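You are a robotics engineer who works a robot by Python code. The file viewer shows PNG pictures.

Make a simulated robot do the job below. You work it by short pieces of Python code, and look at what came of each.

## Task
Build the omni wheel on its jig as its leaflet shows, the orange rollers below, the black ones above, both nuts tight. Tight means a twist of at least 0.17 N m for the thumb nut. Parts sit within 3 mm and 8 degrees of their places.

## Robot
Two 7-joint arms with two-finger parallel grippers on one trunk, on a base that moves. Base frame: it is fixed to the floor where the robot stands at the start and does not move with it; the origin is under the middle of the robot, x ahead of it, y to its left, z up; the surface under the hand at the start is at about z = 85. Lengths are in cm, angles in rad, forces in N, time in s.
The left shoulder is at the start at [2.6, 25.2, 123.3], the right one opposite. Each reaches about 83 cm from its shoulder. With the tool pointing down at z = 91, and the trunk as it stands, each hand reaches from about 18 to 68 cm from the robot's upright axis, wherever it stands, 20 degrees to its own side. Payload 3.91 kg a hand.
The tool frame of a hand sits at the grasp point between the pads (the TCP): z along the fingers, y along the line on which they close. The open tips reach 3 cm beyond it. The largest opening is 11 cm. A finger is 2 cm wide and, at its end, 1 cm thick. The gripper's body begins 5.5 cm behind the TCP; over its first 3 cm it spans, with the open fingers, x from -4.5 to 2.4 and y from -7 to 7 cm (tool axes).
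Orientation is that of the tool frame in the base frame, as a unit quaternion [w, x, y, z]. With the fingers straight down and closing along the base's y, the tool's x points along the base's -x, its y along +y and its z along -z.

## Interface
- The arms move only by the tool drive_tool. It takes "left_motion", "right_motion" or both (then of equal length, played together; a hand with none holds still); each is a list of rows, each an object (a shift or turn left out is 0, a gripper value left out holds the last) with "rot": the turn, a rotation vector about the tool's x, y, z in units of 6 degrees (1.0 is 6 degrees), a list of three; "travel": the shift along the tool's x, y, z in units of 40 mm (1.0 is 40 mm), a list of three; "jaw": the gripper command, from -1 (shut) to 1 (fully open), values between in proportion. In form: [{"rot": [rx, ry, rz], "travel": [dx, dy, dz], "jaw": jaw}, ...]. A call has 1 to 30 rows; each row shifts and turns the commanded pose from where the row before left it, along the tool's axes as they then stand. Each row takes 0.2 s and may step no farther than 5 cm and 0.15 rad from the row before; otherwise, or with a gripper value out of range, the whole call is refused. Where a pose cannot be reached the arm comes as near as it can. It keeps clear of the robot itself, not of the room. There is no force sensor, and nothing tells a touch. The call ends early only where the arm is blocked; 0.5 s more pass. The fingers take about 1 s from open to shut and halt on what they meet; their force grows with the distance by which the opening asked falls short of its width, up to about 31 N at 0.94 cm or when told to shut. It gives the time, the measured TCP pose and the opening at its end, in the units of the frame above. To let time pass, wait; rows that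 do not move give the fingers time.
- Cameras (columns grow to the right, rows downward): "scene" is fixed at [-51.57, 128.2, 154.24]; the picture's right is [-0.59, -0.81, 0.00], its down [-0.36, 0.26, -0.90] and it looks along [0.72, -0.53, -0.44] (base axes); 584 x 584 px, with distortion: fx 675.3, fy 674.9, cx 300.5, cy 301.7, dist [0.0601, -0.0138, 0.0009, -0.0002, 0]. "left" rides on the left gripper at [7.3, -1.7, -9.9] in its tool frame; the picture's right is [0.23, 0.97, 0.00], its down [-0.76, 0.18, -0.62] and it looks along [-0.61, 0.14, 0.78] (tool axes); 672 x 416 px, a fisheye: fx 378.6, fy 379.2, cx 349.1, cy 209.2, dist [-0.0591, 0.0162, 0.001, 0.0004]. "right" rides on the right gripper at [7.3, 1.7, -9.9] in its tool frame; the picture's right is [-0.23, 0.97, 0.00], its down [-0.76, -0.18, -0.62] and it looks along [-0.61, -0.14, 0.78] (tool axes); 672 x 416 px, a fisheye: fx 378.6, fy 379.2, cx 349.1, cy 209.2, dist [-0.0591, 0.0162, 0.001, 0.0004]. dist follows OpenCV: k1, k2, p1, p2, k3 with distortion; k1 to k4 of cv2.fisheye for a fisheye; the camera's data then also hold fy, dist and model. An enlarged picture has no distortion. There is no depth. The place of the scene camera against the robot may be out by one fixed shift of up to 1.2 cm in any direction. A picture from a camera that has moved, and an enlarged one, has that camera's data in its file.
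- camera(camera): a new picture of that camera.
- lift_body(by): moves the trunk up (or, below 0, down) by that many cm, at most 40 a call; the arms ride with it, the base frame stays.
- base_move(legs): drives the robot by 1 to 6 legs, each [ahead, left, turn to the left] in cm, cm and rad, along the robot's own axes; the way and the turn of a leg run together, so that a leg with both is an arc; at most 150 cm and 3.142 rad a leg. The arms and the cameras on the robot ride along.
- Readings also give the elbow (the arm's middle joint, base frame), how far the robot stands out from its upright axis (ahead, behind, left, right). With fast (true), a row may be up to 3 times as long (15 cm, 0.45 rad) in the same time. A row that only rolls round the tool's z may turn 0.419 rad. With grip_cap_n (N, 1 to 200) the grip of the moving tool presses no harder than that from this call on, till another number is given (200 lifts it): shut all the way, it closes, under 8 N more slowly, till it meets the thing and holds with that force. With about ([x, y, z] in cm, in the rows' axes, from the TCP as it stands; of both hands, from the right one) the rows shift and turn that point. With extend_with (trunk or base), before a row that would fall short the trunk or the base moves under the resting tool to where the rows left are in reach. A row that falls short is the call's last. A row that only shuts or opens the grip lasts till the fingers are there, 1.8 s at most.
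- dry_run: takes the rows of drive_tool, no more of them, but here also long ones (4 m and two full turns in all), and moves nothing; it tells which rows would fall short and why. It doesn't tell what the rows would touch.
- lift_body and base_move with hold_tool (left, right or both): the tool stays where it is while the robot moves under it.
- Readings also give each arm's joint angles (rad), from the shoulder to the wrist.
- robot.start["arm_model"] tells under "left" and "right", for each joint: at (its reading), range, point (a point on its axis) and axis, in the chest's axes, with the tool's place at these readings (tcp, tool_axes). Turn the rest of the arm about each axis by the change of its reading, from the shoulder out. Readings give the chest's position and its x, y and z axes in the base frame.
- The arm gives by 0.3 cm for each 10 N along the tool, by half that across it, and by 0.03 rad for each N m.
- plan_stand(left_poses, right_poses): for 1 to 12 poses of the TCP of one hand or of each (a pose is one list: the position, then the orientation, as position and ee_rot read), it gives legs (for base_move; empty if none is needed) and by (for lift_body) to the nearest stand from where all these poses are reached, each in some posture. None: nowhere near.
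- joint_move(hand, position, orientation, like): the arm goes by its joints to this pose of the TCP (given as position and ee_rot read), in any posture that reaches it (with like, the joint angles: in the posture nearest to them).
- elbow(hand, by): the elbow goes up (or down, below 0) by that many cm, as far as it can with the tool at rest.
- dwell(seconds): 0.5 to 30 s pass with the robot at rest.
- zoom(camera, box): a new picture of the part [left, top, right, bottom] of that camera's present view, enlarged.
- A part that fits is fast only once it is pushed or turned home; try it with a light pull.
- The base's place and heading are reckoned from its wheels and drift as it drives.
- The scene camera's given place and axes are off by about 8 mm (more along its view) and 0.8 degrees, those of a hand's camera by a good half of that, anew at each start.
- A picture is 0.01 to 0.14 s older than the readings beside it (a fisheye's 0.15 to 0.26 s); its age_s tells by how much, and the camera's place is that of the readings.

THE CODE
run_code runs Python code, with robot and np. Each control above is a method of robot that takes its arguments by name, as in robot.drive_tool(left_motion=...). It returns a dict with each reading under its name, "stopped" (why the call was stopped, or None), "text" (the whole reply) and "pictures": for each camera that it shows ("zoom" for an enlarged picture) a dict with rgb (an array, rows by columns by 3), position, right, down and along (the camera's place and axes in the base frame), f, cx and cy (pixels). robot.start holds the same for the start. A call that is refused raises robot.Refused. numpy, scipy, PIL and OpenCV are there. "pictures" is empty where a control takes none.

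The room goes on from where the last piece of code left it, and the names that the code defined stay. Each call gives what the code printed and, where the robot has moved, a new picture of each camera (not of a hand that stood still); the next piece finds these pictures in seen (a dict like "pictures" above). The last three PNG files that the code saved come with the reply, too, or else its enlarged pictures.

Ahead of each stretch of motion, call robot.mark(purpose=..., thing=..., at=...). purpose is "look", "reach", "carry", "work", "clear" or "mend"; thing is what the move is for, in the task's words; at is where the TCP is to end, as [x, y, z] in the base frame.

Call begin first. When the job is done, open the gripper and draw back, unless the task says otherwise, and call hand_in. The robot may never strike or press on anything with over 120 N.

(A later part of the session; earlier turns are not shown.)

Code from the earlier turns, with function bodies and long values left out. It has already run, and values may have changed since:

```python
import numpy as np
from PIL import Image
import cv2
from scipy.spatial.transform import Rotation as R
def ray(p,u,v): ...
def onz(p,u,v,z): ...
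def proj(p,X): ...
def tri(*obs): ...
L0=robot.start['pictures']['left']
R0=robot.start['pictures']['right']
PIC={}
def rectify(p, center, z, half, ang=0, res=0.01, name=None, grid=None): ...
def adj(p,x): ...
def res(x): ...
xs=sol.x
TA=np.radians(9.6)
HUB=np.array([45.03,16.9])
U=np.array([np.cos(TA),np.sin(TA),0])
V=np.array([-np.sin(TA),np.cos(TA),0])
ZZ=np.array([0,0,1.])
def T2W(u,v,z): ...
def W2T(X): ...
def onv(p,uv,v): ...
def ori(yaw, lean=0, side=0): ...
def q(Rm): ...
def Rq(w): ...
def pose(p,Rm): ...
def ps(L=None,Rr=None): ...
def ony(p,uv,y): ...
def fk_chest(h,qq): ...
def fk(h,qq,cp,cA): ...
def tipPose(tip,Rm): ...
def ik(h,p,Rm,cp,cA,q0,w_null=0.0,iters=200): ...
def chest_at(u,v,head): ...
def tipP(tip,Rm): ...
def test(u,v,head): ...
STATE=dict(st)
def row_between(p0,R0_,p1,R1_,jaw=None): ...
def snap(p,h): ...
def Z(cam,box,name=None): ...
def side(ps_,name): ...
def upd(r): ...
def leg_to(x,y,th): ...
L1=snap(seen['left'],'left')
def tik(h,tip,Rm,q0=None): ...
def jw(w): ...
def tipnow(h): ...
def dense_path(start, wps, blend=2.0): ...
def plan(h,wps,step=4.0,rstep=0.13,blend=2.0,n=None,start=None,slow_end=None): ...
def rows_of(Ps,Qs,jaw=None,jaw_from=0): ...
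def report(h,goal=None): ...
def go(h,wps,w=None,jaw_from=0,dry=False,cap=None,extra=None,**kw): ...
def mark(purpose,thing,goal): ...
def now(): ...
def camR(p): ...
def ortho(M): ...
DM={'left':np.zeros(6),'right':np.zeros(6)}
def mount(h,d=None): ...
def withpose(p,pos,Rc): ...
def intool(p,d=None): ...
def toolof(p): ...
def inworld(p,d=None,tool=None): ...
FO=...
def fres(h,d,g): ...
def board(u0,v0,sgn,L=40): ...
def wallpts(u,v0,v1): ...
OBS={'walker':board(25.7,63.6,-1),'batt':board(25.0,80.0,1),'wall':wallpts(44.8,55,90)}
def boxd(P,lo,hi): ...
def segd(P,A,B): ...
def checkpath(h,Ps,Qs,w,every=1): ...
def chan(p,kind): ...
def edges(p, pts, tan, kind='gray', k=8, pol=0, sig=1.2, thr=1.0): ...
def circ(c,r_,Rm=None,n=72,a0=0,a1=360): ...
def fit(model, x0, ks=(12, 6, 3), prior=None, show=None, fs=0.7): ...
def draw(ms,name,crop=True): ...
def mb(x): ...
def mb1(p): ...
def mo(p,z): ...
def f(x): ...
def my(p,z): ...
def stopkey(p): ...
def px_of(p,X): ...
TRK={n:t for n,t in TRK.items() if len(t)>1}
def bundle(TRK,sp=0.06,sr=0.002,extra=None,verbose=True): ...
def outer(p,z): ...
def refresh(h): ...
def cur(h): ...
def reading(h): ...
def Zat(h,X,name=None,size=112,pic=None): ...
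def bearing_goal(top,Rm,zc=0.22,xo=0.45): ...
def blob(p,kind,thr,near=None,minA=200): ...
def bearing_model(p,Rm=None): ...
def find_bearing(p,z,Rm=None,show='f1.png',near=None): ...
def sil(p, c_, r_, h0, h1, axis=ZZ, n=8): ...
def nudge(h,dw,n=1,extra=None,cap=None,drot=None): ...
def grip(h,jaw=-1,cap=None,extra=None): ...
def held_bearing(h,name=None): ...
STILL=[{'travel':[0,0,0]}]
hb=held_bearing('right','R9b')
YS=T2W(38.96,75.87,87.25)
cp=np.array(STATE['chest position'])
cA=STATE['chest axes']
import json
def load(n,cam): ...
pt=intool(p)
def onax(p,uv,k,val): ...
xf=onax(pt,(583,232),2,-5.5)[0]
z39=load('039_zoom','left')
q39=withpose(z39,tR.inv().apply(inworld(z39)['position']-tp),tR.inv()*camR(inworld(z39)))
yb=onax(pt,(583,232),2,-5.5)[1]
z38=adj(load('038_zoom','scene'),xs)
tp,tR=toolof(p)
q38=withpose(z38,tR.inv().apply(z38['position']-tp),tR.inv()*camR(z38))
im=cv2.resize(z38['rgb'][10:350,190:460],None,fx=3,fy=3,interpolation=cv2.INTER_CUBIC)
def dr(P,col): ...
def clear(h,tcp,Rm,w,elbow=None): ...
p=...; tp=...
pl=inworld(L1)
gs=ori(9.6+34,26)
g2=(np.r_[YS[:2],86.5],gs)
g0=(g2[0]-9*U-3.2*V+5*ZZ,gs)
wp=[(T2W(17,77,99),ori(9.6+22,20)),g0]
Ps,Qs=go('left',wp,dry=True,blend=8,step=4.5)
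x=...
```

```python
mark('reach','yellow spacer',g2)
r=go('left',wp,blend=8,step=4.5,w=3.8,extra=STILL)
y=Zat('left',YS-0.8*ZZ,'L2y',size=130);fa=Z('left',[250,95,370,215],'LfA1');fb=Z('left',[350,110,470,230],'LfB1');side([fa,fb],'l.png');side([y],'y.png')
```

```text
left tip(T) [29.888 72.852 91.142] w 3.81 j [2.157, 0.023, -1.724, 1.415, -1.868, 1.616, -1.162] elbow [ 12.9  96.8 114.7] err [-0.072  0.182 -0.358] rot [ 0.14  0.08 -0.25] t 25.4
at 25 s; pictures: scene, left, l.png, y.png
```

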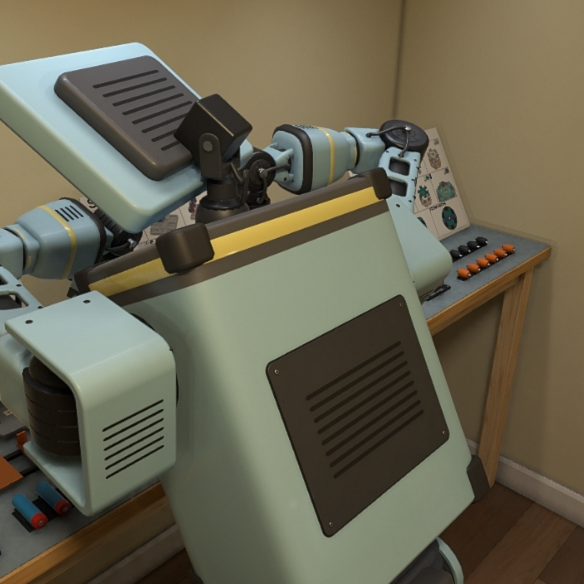

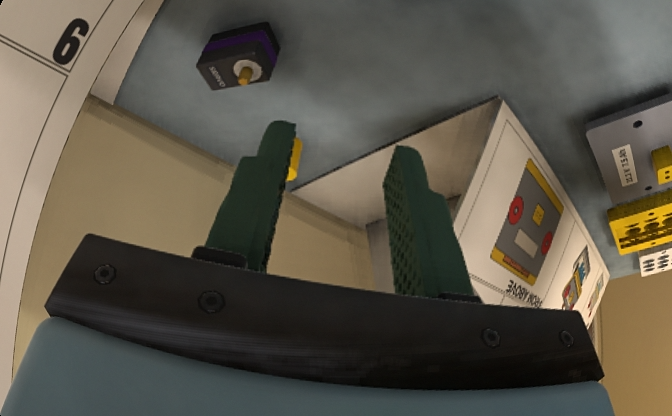

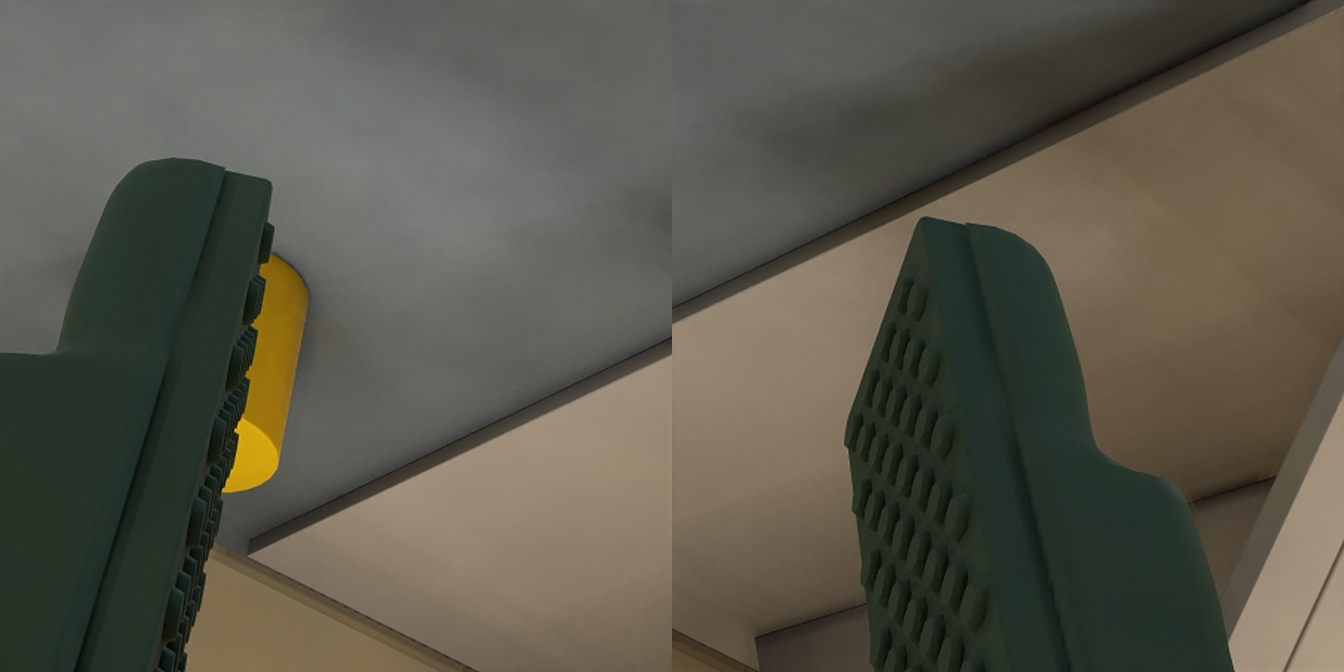

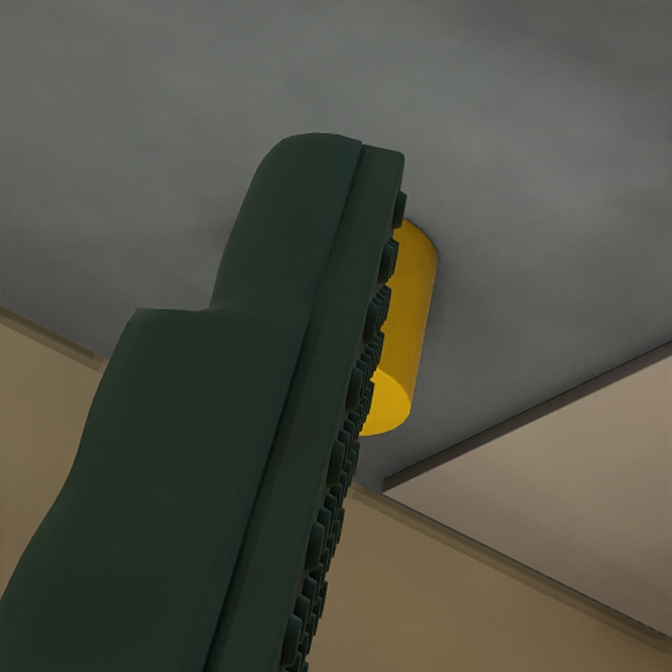

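```python
FO['left']+=[('LfA1',-1,1,(273,179)),('LfB1',1,1,(922-672,215)),('LfB1',1,-1,(844-672,443))]
d,g,E_,XX=bundle(TRK,sp=0.12,verbose=False);DM.update(d);FG=g;print(d,g,fres('left',DM['left'],FG).round(1),fres('right',DM['right'],FG).round(1))
y=inworld(PIC['L2y']);fb=inworld(PIC['LfB1']);pl=inworld(refresh('left'))
def spacer_model(p,axis=ZZ,hole=True,a0=0,a1=360):
    Rm=R.align_vectors([axis],[ZZ])[0]
    return lambda x:[(p,*circ(x[:3],1.09,Rm,a0=a0,a1=a1),'gray',1),(p,*sil(p,np.array(x[:3]),1.09,-2.1,-0.2,axis,12),'yel',0)]+([(p,*circ(x[:3],0.457,Rm),'gray',-1)] if hole else [])
draw(spacer_model(y)(YS)+[(y,*circ(YS-2.35*ZZ,1.09),'gray',0)],'y.png')
print('plate corner',W2T(onz(y,385,490,85.15)),'edge',W2T(onz(y,670,362,85.15)),'board foot',W2T(onz(pl,499,97,85.1)))
n_=np.array([26.5,0,-14.8]);n_=n_[0]*U+n_[2]*ZZ
for uv in[(478,150),(455,215),(452,224)]:
    o,d_=ray(pl,*uv);s_=((onz(pl,499,97,85.1)-o)@n_)/(d_@n_);print('board edge',W2T(o+s_*d_))
```

```text
{'right': array([ 0.008, -0.   , -0.005,  0.062,  0.28 , -0.217]), 'left': array([ 0.002,  0.001, -0.001,  0.131,  0.281, -0.038])} [0.979 0.087] [ -0.    0.   -0.3   0.    0.3  -0.3  -1.4   1.5  -0.7   0.9   0.2   0.4   2.5 -14.6] [ 0.4 -1.3 -0.4  0.5  0.6  0.1 -0.3 -1.7  0.1 -1.1  0.9  4.7 -1.1  0.8]
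plate corner [43.965 79.948 85.15 ] edge [37.075 79.931 85.15 ] board foot [25.371 79.519 85.1  ]
board edge [27.052 79.444 88.11 ]
board edge [28.79  79.764 91.222]
board edge [29.018 79.838 91.631]
at 25 s; pictures: y.png
```

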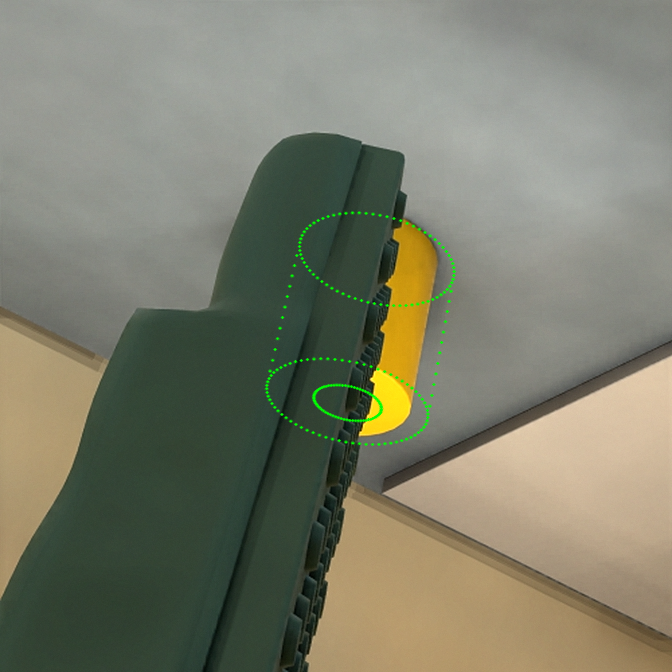

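```python
FO['left']=FO['left'][:-1]
d,g,E_,XX=bundle(TRK,sp=0.12,verbose=False);DM.update(d);FG=g
YS2=YS-0.25*V
g2=(np.r_[YS2[:2],86.5],gs);g1=(g2[0]-1.8*U-1.0*V+1.9*ZZ,gs)
r=go('left',[g1],step=2.5,extra=STILL)
y=Zat('left',YS2-0.7*ZZ,'L3y',size=112)
def find_spacer(p,guess,axis=ZZ,show='f1.png'):
    uv,s_=blob(p,'yel',35,proj(p,guess)[0]);c_=onz(p,*uv,guess[2]-1.15)+1.15*ZZ
    x=fit(lambda x:spacer_model(p,axis)(np.r_[x,guess[2]]),c_[:2],ks=(25,10))
    return fit(spacer_model(p,axis),np.r_[x,guess[2]],ks=(10,5,3),show=show)
ys=find_spacer(y,YS2);print(W2T(ys))
```

```text
left tip(T) [37.285 74.518 88.746] w 3.81 j [2.098, -0.03, -1.756, 1.096, -1.902, 1.496, -1.386] elbow [ 12.7  95.2 112.9] err [ 0.125 -0.102  0.346] rot [0.05 0.01 0.2 ] t 26.9
fit n 166 inl 140 mad 0.72
fit n 159 inl 145 mad 0.29
[39.221 75.884 87.33 ]
at 27 s; pictures: scene, left, f1.png
```

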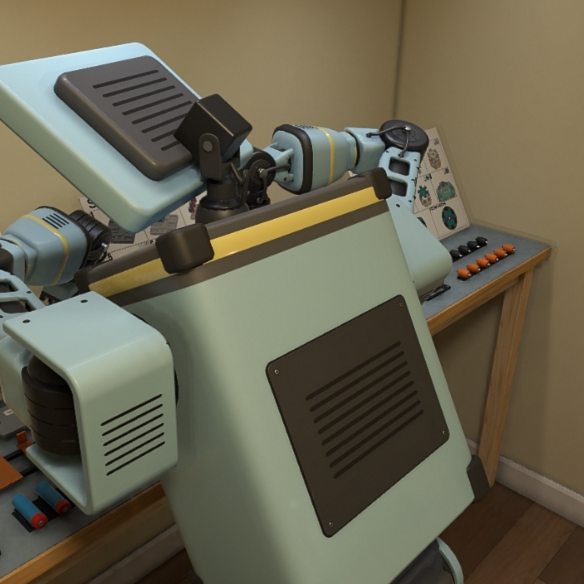

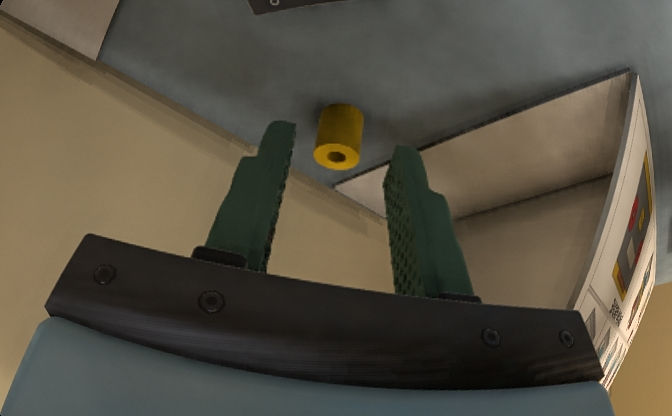

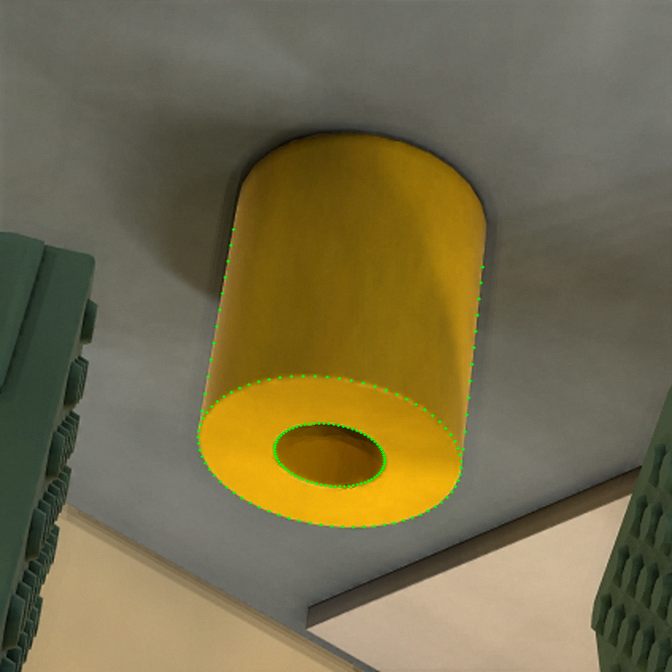

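```python
yaw_=np.degrees(np.arctan2(*(ys-y['position'])[1::-1]))
print('height',fit(lambda x:[(y,*circ(ys-x[0]*ZZ,1.09,R.from_euler('z',yaw_,degrees=True),a0=115,a1=245),'yel',1)],[2.35],ks=(10,4)))
g2=(ys-0.8*ZZ-0.1*gs.apply([1,0,0]),gs)
mark('reach','yellow spacer',g2)
r=go('left',[(g2[0]-0.5*U-0.35*V+0.9*ZZ,gs),g2],step=1.5,extra=STILL)
y=Zat('left',ys-0.7*ZZ,'L4y');ys=find_spacer(y,ys);t,Rm=tipnow('left');print(W2T(ys-t+np.r_[HUB,0]),Rm.inv().apply(ys-t))
```

```text
fit n 72 inl 72 mad 0.18
height [2.471]
left tip(T) [39.32  76.177 86.364] w 3.81 j [2.058, -0.031, -1.775, 1.005, -1.92, 1.435, -1.45] elbow [ 13.1  95.1 111.4] err [ 0.024  0.243 -0.21 ] rot [-0.04  0.06  0.33] t 27.9
fit n 124 inl 25 mad 3.52
fit n 129 inl 115 mad 0.37
[0.076 0.139 0.453] [-0.325  0.072 -0.346]
at 28 s; pictures: scene, left, f1.png
```

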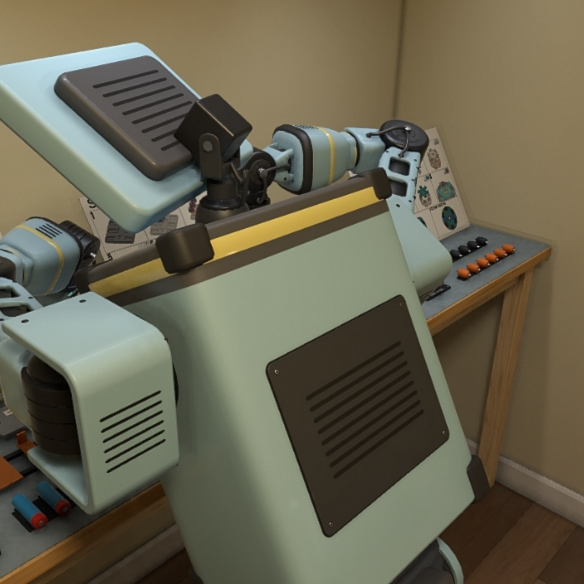

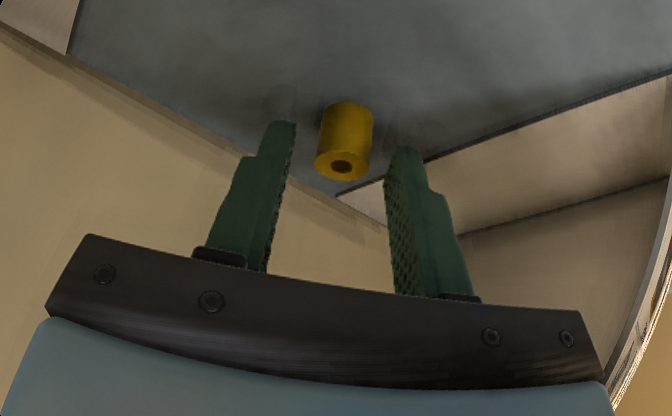

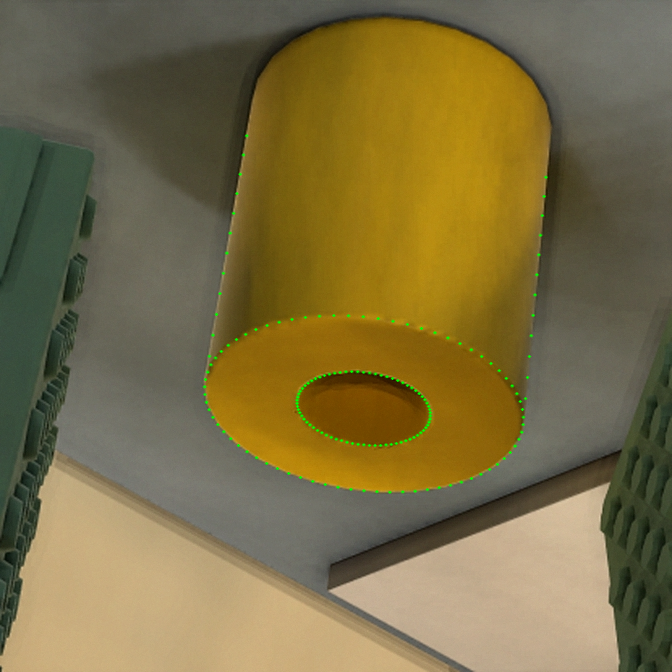

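```python
for i in range(2):
    upd(robot.dwell(seconds=0.5))
    y=Zat('left',ys-0.7*ZZ,'L4y');ys=find_spacer(y,ys,show=None);t,Rm=tipnow('left');print(W2T(t),W2T(ys-t+np.r_[HUB,0]),Rm.inv().apply(ys-t),y['age_s'],STATE['clock'])
```

```text
fit n 151 inl 39 mad 3.47
fit n 120 inl 102 mad 0.4
[39.302 76.171 86.369] [-0.14  -0.114  0.775] [-0.177 -0.016 -0.775] 0.222 28.4
fit n 149 inl 105 mad 0.62
fit n 122 inl 104 mad 0.42
[39.303 76.171 86.389] [-0.149 -0.121  0.761] [-0.162 -0.016 -0.768] 0.23 28.9
at 29 s; pictures: scene, 199_zoom.png, 203_zoom.png
```

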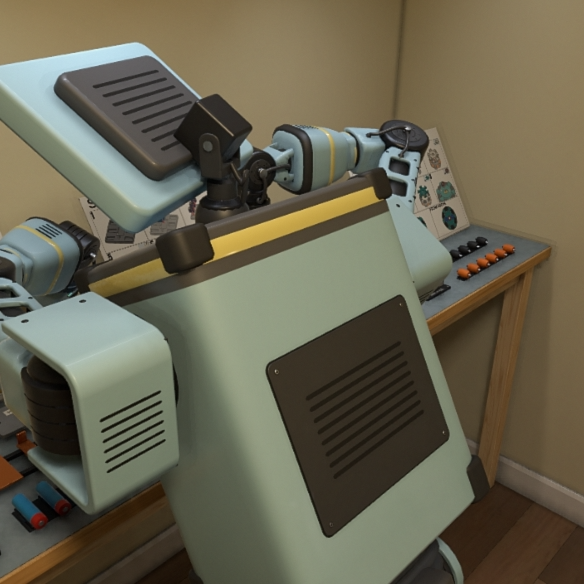

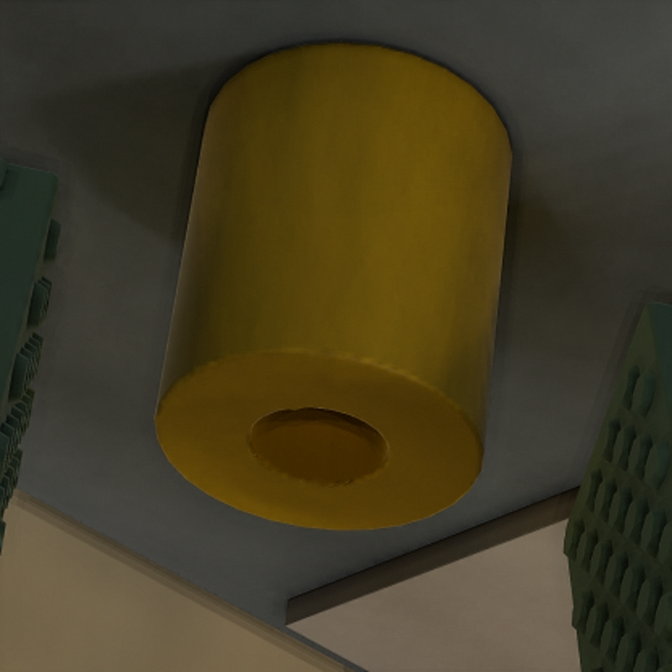

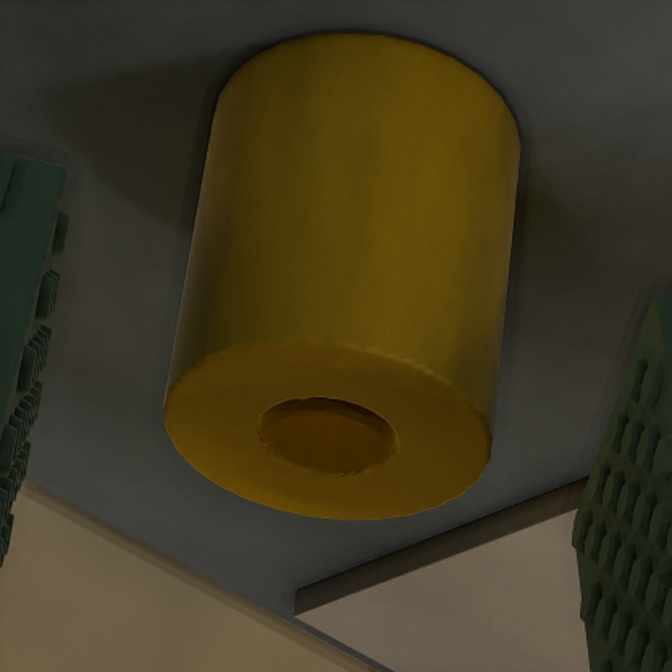

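```python
STILL=[{'travel':[0,0,0]}]*3
grip('left',-1,cap=16,extra=STILL[:2])
y=Zat('left',ys-0.7*ZZ,'L5y');ys=find_spacer(y,ys);t,Rm=tipnow('left');hs=Rm.inv().apply(ys-t);hs_ax=Rm.inv().apply(ZZ);print(hs,hs_ax)
bx,by,bt=STATE['robot x, y, heading'];Rb=R.from_euler('z',bt).as_matrix()
CH_OFF=Rb.T@(np.array(STATE['chest position'])-[bx,by,0]);CH_AX=(Rb.T@np.array(STATE['chest axes']).T).T;print(CH_OFF,CH_AX)
def chest_at(u,v,head):
    Rb=R.from_euler('z',head,degrees=True).as_matrix();return T2W(u,v,0)+Rb@CH_OFF,(Rb@CH_AX.T).T
def test(u,v,head,TT):
    cp,cA=chest_at(u,v,head);print('stand',u,v,head)
    for h,n,tip,Rm in TT:
        p,M=tipP(tip,Rm);x,e=ik(h,p,M,cp,cA,np.array(STATE[h+'_joint angles']))
        print(' ',h,n,round(e,3),np.round(x,2),'elbow',np.round(W2T(fk(h,x,cp,cA)[2][3])))
TT=[('left','sp-78',T2W(0,0,91.7),ori(9.6-78,26)),('left','sp+80',T2W(0,0,91.7),ori(9.6+80,26)),('left','teal',T2W(3.5,39.4,85.2),ori(30)),('left','tealhub',T2W(0,0,91.5),ori(9.6)),
('right','hub',T2W(-3.7,-2.1,89.2),ori(-20)),('right','hub',T2W(3.7,2.1,89.2),ori(-140)),('right','hub',T2W(4.3,0,91.2),ori(9.6)),('right','r0',T2W(-3.7,-12,86.5),ori(-80)),('right','r5',T2W(-3.7,-34,86.5),ori(-80)),('right','white',T2W(3,21.5,86.2),ori(-30))]
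for s_ in((-40,15,9.6),(-40,8,9.6),(-38,12,0)): test(*s_,TT)
```

```text
left tip(T) [39.304 76.182 86.38 ] w 2.02 j [2.058, -0.031, -1.775, 1.007, -1.922, 1.435, -1.449] elbow [ 13.1  95.1 111.4] t 30.4
fit n 132 inl 64 mad 1.62
fit n 80 inl 63 mad 0.37
[-0.152  0.011 -0.8  ] [-0.438 -0.001 -0.899]
[  4.929  -0.1   113.17 ] [[ 0.882 -0.001 -0.471]
 [ 0.001  1.     0.   ]
 [ 0.471 -0.001  0.882]]
stand -40 15 9.6
  left sp-78 0.0 [ 2.07  0.09 -1.6   1.83 -1.75  1.13 -2.72] elbow [  0.  40. 112.]
  left sp+80 0.189 [ 2.07 -0.37 -1.57  1.25 -1.64  1.86 -0.14] elbow [ -3.  25. 113.]
  left teal 0.0 [ 2.09  0.96 -1.77  2.1  -1.64  1.41 -1.64] elbow [-12.  66. 112.]
  left tealhub 0.0 [ 2.07 -0.19 -1.54  1.44 -1.57  1.6  -1.51] elbow [ -1.  31. 113.]
  right hub 0.0 [ 2.32  0.79 -1.89  2.33 -1.53  1.35 -1.11] elbow [ -8. -32. 118.]
  right hub 0.0 [ 2.34  0.59 -1.92  2.02 -1.45  1.3   0.85] elbow [ -5. -26. 119.]
  right hub 0.0 [ 2.3   0.67 -1.82  2.03 -1.45  1.4  -1.82] elbow [ -6. -29. 118.]
  right r0 0.0 [ 2.32  1.12 -2.    2.36 -1.63  1.35 -0.36] elbow [-17. -39. 115.]
  right r5 0.0 [ 2.37  1.65 -1.98  2.06 -1.64  1.49 -1.16] elbow [-33. -44. 111.]
  right white 0.0 [ 2.19  0.02 -1.83  1.62 -1.45  1.31 -0.89] elbow [ -0.  -8. 116.]
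stand -40 8 9.6
  left sp-78 0.0 [ 2.08  0.31 -1.61  2.02 -1.74  1.11 -2.75] elbow [ -1.  40. 113.]
  left sp+80 0.0 [ 2.18 -0.28 -1.71  1.39 -1.47  1.88 -0.1 ] elbow [ -2.  21. 115.]
  left teal 0.0 [ 2.1   1.14 -1.78  2.08 -1.64  1.41 -1.84] elbow [-17.  62. 112.]
  left tealhub 0.0 [ 2.09  0.02 -1.56  1.69 -1.54  1.58 -1.47] elbow [  0.  31. 113.]
  right hub 0.0 [ 2.29  0.55 -1.84  2.24 -1.51  1.33 -0.96] elbow [ -4. -32. 118.]
  right hub 0.0 [ 2.33  0.38 -1.91  1.91 -1.4   1.27  0.94] elbow [ -2. -27. 120.]
  right hub 0.0 [ 2.28  0.46 -1.79  1.93 -1.43  1.39 -1.71] elbow [ -3. -30. 118.]
  right r0 0.0 [ 2.28  0.88 -1.95  2.35 -1.62  1.32 -0.13] elbow [-10. -41. 116.]
  right r5 0.0 [ 2.37  1.54 -2.01  2.21 -1.64  1.46 -0.91] elbow [-30. -50. 112.]
  right white 0.0 [ 2.17 -0.19 -1.82  1.37 -1.4   1.33 -0.92] elbow [ -1.  -8. 115.]
stand -38 12 0
  left sp-78 0.0 [ 2.13  0.36 -1.66  2.13 -1.82  1.11 -2.5 ] elbow [  6.  39. 114.]
  left sp+80 0.0 [ 2.22 -0.21 -1.75  1.45 -1.37  1.84  0.06] elbow [  2.  21. 117.]
  left teal 0.0 [ 2.09  1.37 -1.79  2.31 -1.69  1.43 -1.66] elbow [-12.  66. 112.]
  left tealhub 0.0 [ 2.1   0.1  -1.57  1.79 -1.53  1.57 -1.28] elbow [  6.  30. 114.]
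  right hub 0.0 [ 2.28  0.48 -1.83  2.21 -1.5   1.33 -1.1 ] elbow [ -8. -32. 118.]
  right hub 0.0 [ 2.33  0.29 -1.89  1.88 -1.4   1.27  0.83] elbow [ -5. -26. 120.]
  right hub 0.0 [ 2.27  0.37 -1.77  1.89 -1.43  1.39 -1.82] elbow [ -6. -29. 118.]
  right r0 0.0 [ 2.27  0.79 -1.94  2.28 -1.6   1.31 -0.28] elbow [-15. -40. 116.]
  right r5 0.0 [ 2.36  1.34 -2.03  2.07 -1.59  1.39 -1.03] elbow [-31. -47. 114.]
  right white 0.0 [ 2.18 -0.26 -1.81  1.41 -1.41  1.32 -0.98] elbow [ -3.  -8. 115.]
at 30 s; pictures: scene, left, f1.png
```

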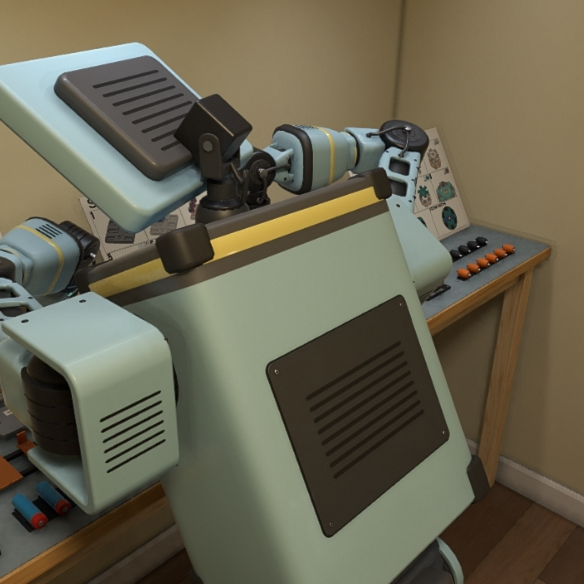

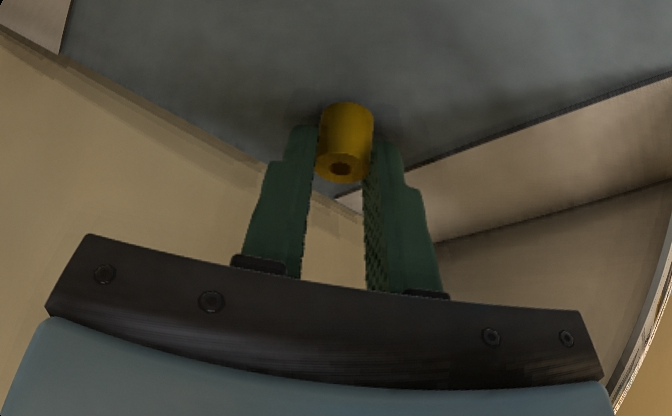

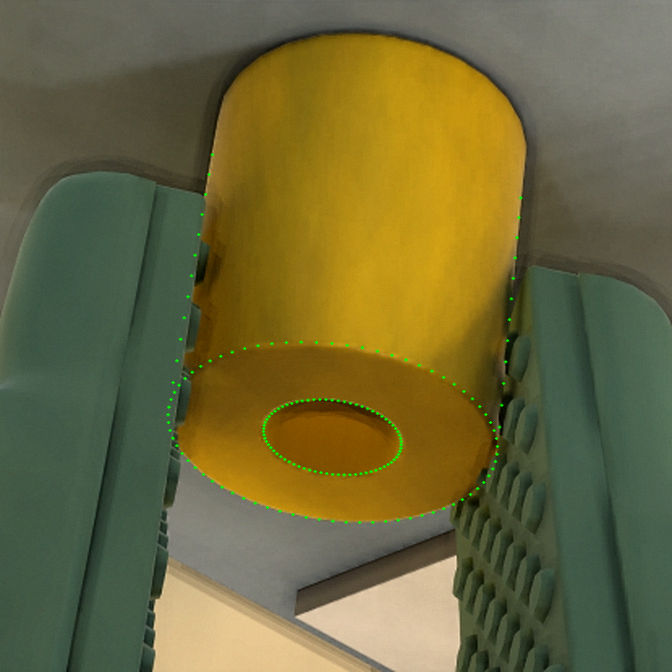

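```python
t,Rm=tipnow('left')
gl=(T2W(9,101,102),ori(9.6-45,26))
wp=[(t-0.9*U-0.6*V+1.8*ZZ,gs),(t-3.2*U-1.9*V+3.2*ZZ,gs),(t-10*U-3.3*V+6*ZZ,gs),(T2W(19,77,98),ori(9.6+15,26)),gl]
Ps,Qs=go('left',wp,dry=True,blend=5,step=4.5);checkpath('left',Ps[:8]-0.3*V,Qs[:8],2.1)
```

```text
16 rows: left hand would fall short: row 13, 14, 15, 16 (row 13: joint 4 at its end (1 is at the shoulder); short by 2.2 cm and 0.087 rad; another posture of the arm reaches the last pose; with extend_with the robot looks for a place from which the rows are in reach)
1 0.0 {'walker': ('cam', 1.8), 'batt': ('body', 1.5), 'wall': ('fing', 3.7)}
2 0.0 {'walker': ('body', 1.7), 'batt': ('body', 1.8), 'wall': ('fing', 5.6)}
3 0.0 {'walker': ('body', 1.9), 'batt': ('bulge', 4.5), 'wall': ('fing', 9.2)}
4 0.0 {'walker': ('body', 4.8), 'batt': ('fing', 4.1), 'wall': ('fing', 13.1)}
5 0.0 {'walker': ('fing', 8.4), 'batt': ('fing', 5.3), 'wall': ('fing', 16.9)}
6 0.0 {'walker': ('fing', 11.9), 'batt': ('fing', 8.1), 'wall': ('fing', 20.6)}
7 0.0 {'walker': ('fing', 15.4), 'batt': ('fing', 10.5), 'wall': ('fing', 23.7)}
at 30 s; pictures: scene
```

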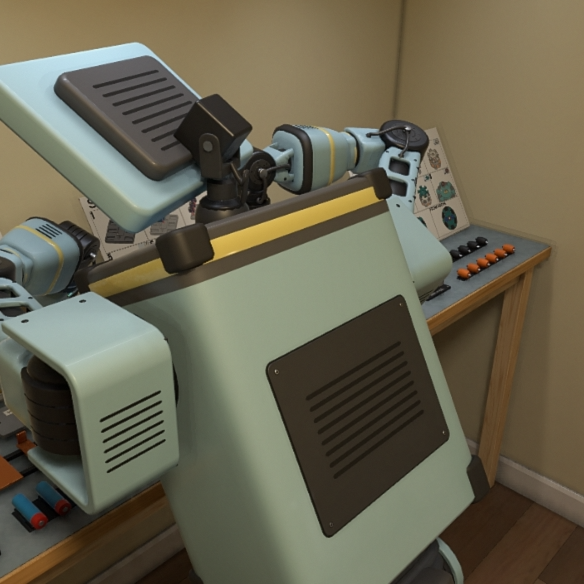

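```python
gl=(T2W(16,100,101),ori(9.6-35,26))
wp=[(t-0.9*U-0.6*V+1.8*ZZ,gs),(t-3.2*U-1.9*V+3.2*ZZ,gs),(t-10*U-3.3*V+6*ZZ,gs),(T2W(19,77,98),ori(9.6+15,26)),gl]
Ps,Qs=plan('left',wp,blend=5,step=4.5);tx=robot.dry_run(left_motion=rows_of(Ps,Qs))['text'];print(tx)
if 'every row' in tx:
    mark('carry','yellow spacer',gl)
    r=go('left',wp,blend=5,step=4.5)
    print(r['text'])
```

```text
every row is in reach
left tip(T) [ 15.919  99.931 100.995] w 2.02 j [2.248, 1.314, -1.463, 2.351, -1.52, 1.328, -2.698] elbow [ -9.5 129.9 115.2] err [-0.081 -0.069 -0.005] rot [ 0.01 -0.18 -0.46] t 33.9
clock: 33.9
left_position: [42.92, 118.69, 103.74]
left_ee_rot: [0.22, 0.216, 0.95, -0.05]
left_width: 2.02
left_joint angles: [2.248, 1.314, -1.463, 2.351, -1.52, 1.328, -2.698]
left_elbow: [13.95, 143.41, 115.18]
right_position: [42.53, 67.23, 103.31]
right_ee_rot: [-0.001, 0.575, 0.818, 0.0]
right_width: 2.12
right_joint angles: [2.602, 1.068, -1.773, 2.438, -1.19, 1.555, -0.4]
right_elbow: [38.25, 36.64, 121.62]
left joints allow a turn about the tool's z of: [0.175, -5.585]
trunk travel left (down, up): [-38.6, 12.8]
robot x, y, heading: [6.37, 85.02, 0.177]
stands out: [44.8, 29.5, 63.3, 59.6]
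chest position: [11.19, 85.69, 113.37]
chest axes: [[0.8704, 0.1544, -0.4676], [-0.1746, 0.9846, 0.0], [0.4604, 0.0817, 0.8839]]
at 34 s; pictures: scene, left
```

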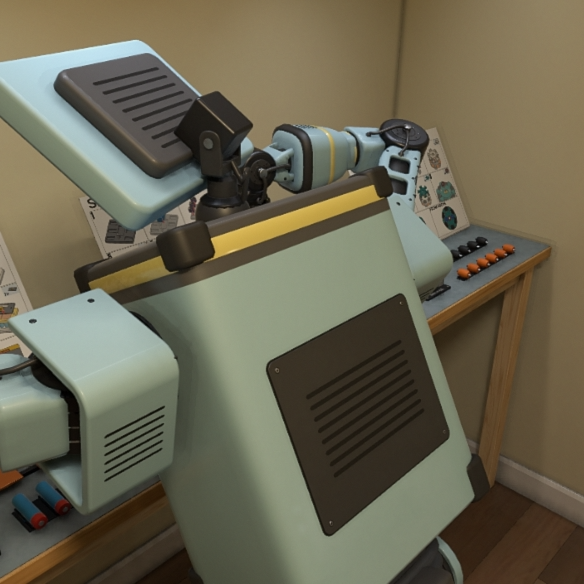

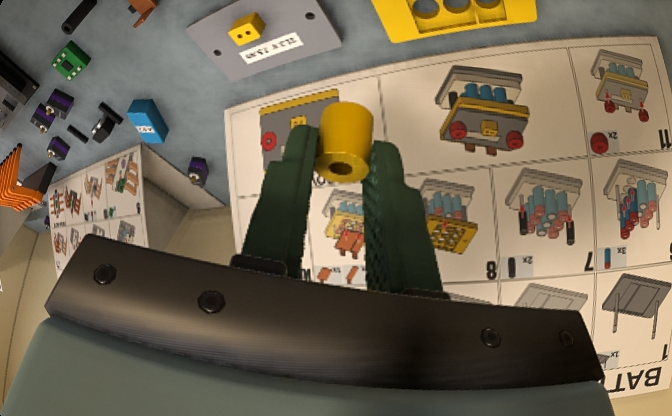

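```python
A1=T2W(-42,22,0);lg=leg_to(A1[0],A1[1],STATE['robot x, y, heading'][2]-0.005);print(lg)
robot.mark(purpose='carry',thing='bearing',at=[float(t) for t in T2W(-9,-1.5,103)])
r=upd(robot.base_move(legs=[lg]));print(r['text']);upd(robot.dwell(seconds=0.5))
print(W2T(STATE['robot x, y, heading']));report('right');report('left')
```

```text
[-15.599955301461897, -51.50623318709398, -0.0050000000000000044]
clock: 39.0
left_position: [36.81, 64.68, 103.64]
left_ee_rot: [0.22, 0.21, 0.951, -0.049]
left_width: 2.02
left_joint angles: [2.248, 1.312, -1.463, 2.351, -1.522, 1.33, -2.697]
left_elbow: [7.55, 89.43, 114.89]
right_position: [37.03, 13.47, 103.18]
right_ee_rot: [-0.001, 0.57, 0.822, 0.0]
right_width: 2.12
right_joint angles: [2.602, 1.068, -1.773, 2.438, -1.19, 1.555, -0.4]
right_elbow: [32.99, -17.19, 121.53]
trunk travel left (down, up): [-38.8, 12.6]
robot x, y, heading: [1.14, 30.42, 0.184]
stands out: [44.8, 29.5, 63.4, 59.6]
chest position: [5.53, 31.44, 113.3]
chest axes: [[0.8686, 0.1632, -0.4678], [-0.185, 0.9827, -0.0006], [0.4596, 0.0871, 0.8838]]
[-41.024  20.63    0.184]
right tip(T) [ -8.519  -2.383 100.139] w 2.12 j [2.602, 1.068, -1.773, 2.438, -1.19, 1.555, -0.4] elbow [-17.6 -31.6 121.5] t 39.5
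left tip(T) [  0.973  47.554 101.014] w 2.02 j [2.248, 1.312, -1.463, 2.351, -1.522, 1.33, -2.697] elbow [-24.7  77.5 114.9] t 39.5
at 40 s; pictures: scene, right, left
```

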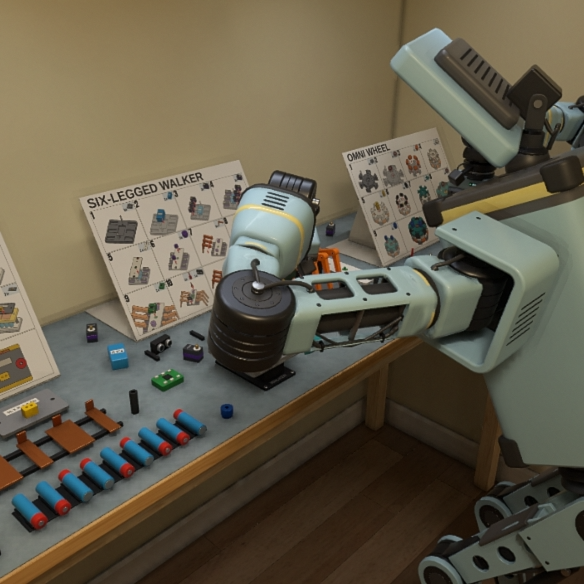

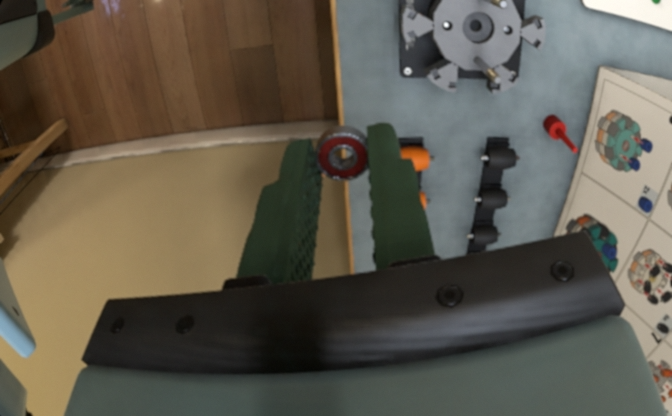

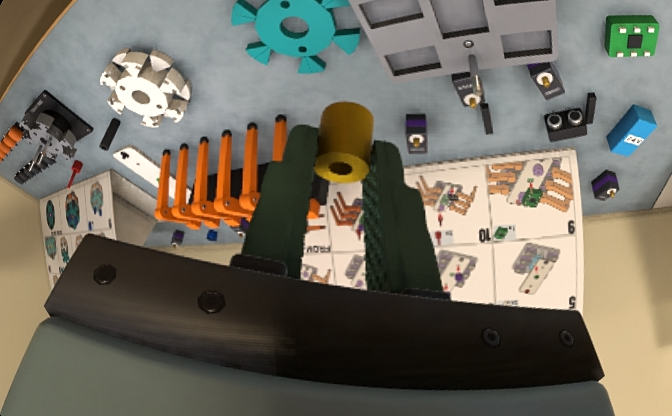

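```python
def seg(A,B,n,trim=0.07):
    A=np.array(A,float);B=np.array(B,float);L_=np.linalg.norm(B-A);t_=(B-A)/L_
    s_=np.linspace(trim,L_-trim,n);return A+s_[:,None]*t_,np.tile(t_,(n,1))
GEO=dict(A=3.13,G=1.385,RP=4.29,PW=0.235,PT=1.95,RC=4.87,RB=1.14,HO=2.2,HR=0.34,ST=2.35,SH=4.15)
def wheel_edges(g,kind='hub'):
    # local frame: studs on +-y. hub: gaps at 90+60k deg; white/teal: gaps at 60k deg
    P=[];T=[]
    def add(pt,a=0):
        Rz=R.from_euler('z',a,degrees=True);P.append(Rz.apply(pt[0]));T.append(Rz.apply(pt[1]))
    a0=90 if kind=='hub' else 0
    for k in range(6):
        a=a0+60*k;A,G,RP,PW,PT,RC=[g[n] for n in('A','G','RP','PW','PT','RC')];hl=A*np.tan(np.radians(15))
        add(seg([A,-hl,0],[A,hl,0],7,0.12),a)
        for s_ in(1,-1):
            add(seg([A,s_*0.35,0],[A,s_*hl,0],2,0.1),a+30)
            if kind=='teal': add(seg([3.0,s_*G,0],[RC,s_*G,0],8),a);continue
            add(seg([3.0,s_*G,0],[RP-PW,s_*G,0],5),a);add(seg([RP+PW,s_*G,0],[RC,s_*G,0],2),a)
            add(seg([RP-PW,s_*G,0],[RP-PW,s_*PT,0],3,0.1),a);add(seg([RP+PW,s_*G,0],[RP+PW,s_*PT,0],3,0.1),a);add(seg([RP-PW,s_*PT,0],[RP+PW,s_*PT,0],3,0.1),a)
    add(circ([0,0,0],g['RB'],n=48))
    for s_ in(1,-1): add(circ([s_*g['HO'],0,0] if kind=='hub' else [0,s_*g['ST'],0],g['HR'],n=16))
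    return np.vstack(P),np.vstack(T)
def poseR(x): return R.from_rotvec([x[4],x[5],0] if len(x)>4 else [0,0,0])*R.from_euler('z',x[3])
def wheel_model(pics,kind='hub',g=None,mask=None,ch='log'):
    P,T=wheel_edges(g or GEO[kind] if kind in GEO else g or GEO,kind)
    if mask is not None: m=mask(P);P=P[m];T=T[m]
    def mod(x):
        Rm=poseR(x);return [(p,Rm.apply(P)+x[:3],Rm.apply(T),ch,0) for p in pics]
    return mod
h1=Zat('right',T2W(0,0,89),'R10h',size=170);hl=Zat('left',T2W(0,0,89),'L10h',size=112)
side([h1,hl],'s.png')
Lj=inworld(PIC['L0jig'])
x0=fit(wheel_model([Lj]),np.r_[XX['bore'],TA],ks=(8,4,3),prior=lambda x:np.array([(x[2]-88.9)/0.001]),show='f1.png');print(W2T(x0[:3]),np.degrees(x0[3]))
names=['A','G','RP','PW','PT','RB','HO','HR']
def gm(y): return wheel_model([Lj],g={**GEO,**dict(zip(names,y))})(x0)
y_=fit(gm,[GEO[n] for n in names],ks=(4,3));print(dict(zip(names,y_.round(3))))
```

```text
fit n 328 inl 322 mad 0.25
[ 0.036  0.25  89.024] 10.158320372102546
fit n 325 inl 321 mad 0.24
{'A': np.float64(3.133), 'G': np.float64(1.373), 'RP': np.float64(4.292), 'PW': np.float64(0.235), 'PT': np.float64(1.951), 'RB': np.float64(1.147), 'HO': np.float64(2.196), 'HR': np.float64(0.329)}
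at 40 s; pictures: s.png, f1.png
```

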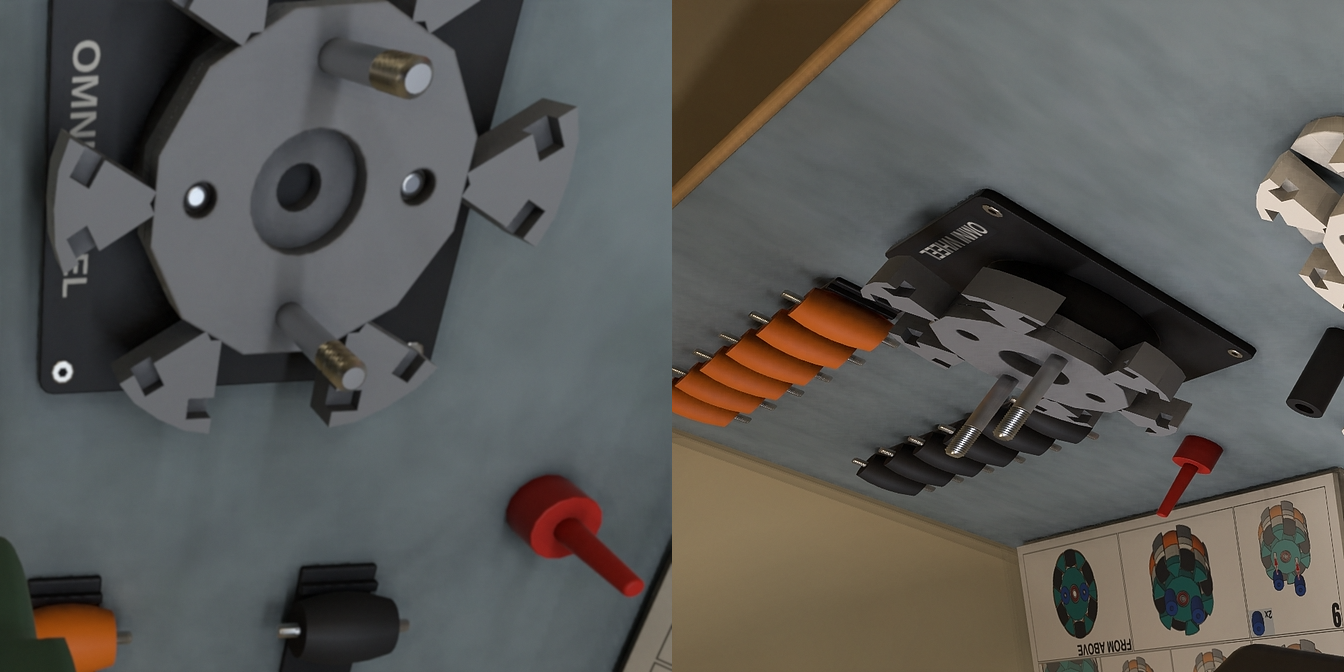

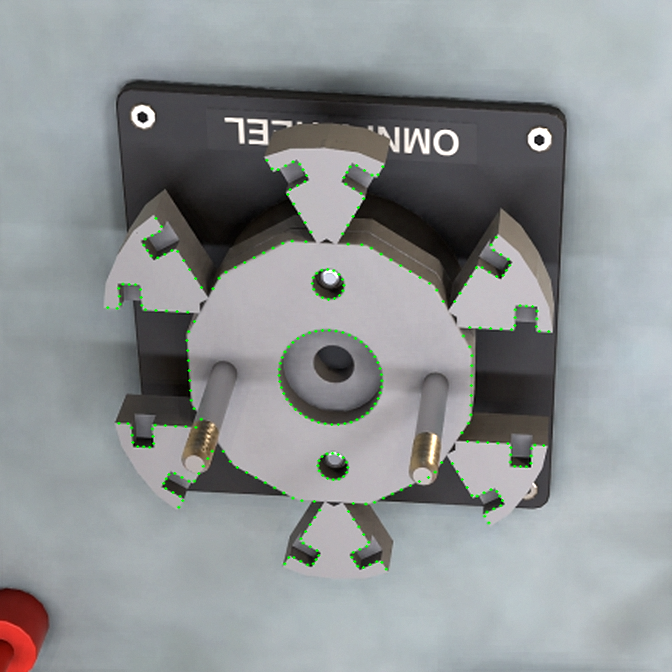

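```python
GEO.update(A=3.139,G=1.375,RP=4.3,PW=0.235,PT=1.955,RB=1.15,HO=2.2,HR=0.33)
def find_hub(pics,x0,kind='hub',ks=(14,7,3),show='f1.png',mask=None,tilt=False,ch='log'):
    x=fit(wheel_model(pics,kind,mask=mask,ch=ch),np.array(x0)[:4],ks=ks,show=None if tilt else show)
    if tilt: x=fit(wheel_model(pics,kind,mask=mask,ch=ch),np.r_[x,0,0],ks=(4,3),show=show)
    print(kind,W2T(x[:3]),np.degrees(x[3:]));return x
c_=onz(h1,309,191,88.95);print(W2T(c_))
H1=find_hub([h1],np.r_[c_,TA+0.01],tilt=True)
c_=onz(hl,1023-672,363,88.95);print(W2T(c_))
HL=find_hub([hl],np.r_[c_,H1[3]],ks=(8,5,3),show='f2.png')
```

```text
[ 0.289  0.902 88.95 ]
fit n 270 inl 267 mad 0.32
fit n 270 inl 267 mad 0.3
hub [ 0.345  0.825 88.765] [10.747 -0.018 -0.225]
[-0.038  1.281 88.95 ]
fit n 196 inl 152 mad 0.8
hub [-0.082  2.424 89.38 ] [8.955]
at 40 s; pictures: f1.png, f2.png
```

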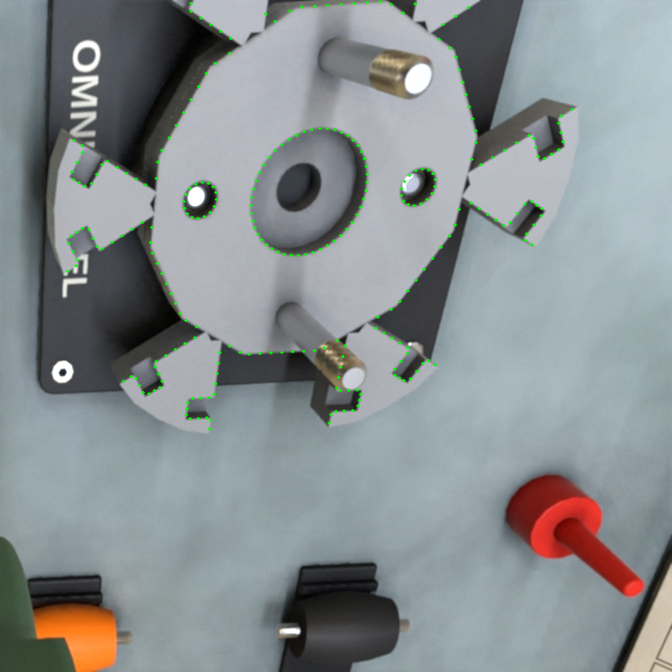

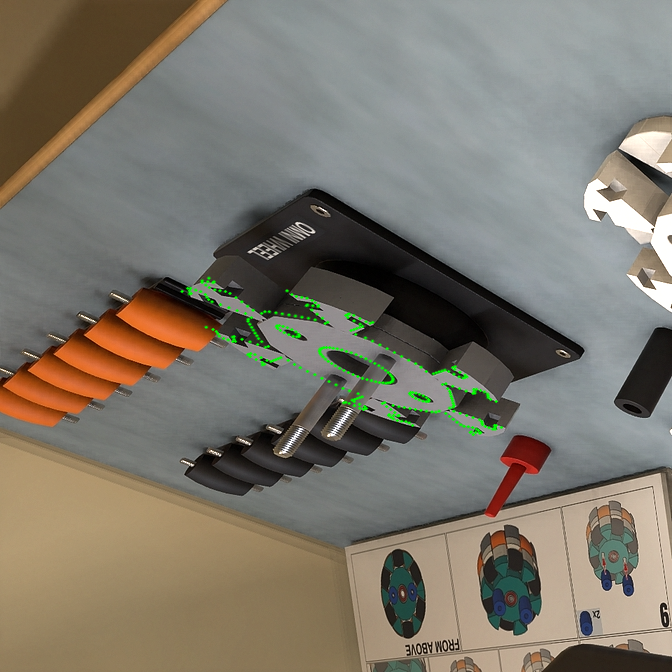

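```python
def settle(): upd(robot.dwell(seconds=0.5))
TY=np.degrees(H1[3])
gh=ori(TY-103)
def tip_for(part_world,off,Rm): return np.array(part_world)-Rm.apply(off)
g1=(tip_for(H1[:3]+(0.7+1.0)*ZZ,hb,gh),gh)
mark('carry','bearing',(tip_for(H1[:3]+0.55*ZZ,hb,gh),gh))
t0,R0_=tipnow('right')
r=go('right',[(g1[0]+5.5*ZZ,gh),g1],blend=3.5,step=3.5);settle()
h2=Zat('right',H1[:3],'R11h',size=230);b2=Zat('right',H1[:3]+0.8*ZZ,'R11b',size=112)
H2=find_hub([h2,b2],H1,tilt=True)
t,Rm=tipnow('right');xb=find_bearing(b2,t[2]+0.55,show=None);print('held',Rm.inv().apply(xb-t),'bore - bearing bottom',W2T(H2[:3]-(xb-0.7*ZZ)+np.r_[HUB,0]))
```

```text
right tip(T) [ 0.494  0.978 89.821] w 2.12 j [2.361, 0.848, -1.944, 2.171, -1.482, 1.344, -0.073] elbow [-10.3 -27.1 118.6] err [ 0.166  0.242 -0.09 ] rot [-0.11  0.21  0.06] t 41.1
fit n 276 inl 262 mad 0.28
fit n 276 inl 262 mad 0.26
hub [ 0.436  0.925 88.787] [10.683  0.032  0.064]
fit n 144 inl 111 mad 0.67
fit n 143 inl 134 mad 0.48
bias 0.0056055280563501245
held [ 0.104 -0.    -0.554] bore - bearing bottom [-0.039 -0.16  -0.92 ]
at 42 s; pictures: scene, right, f1.png
```

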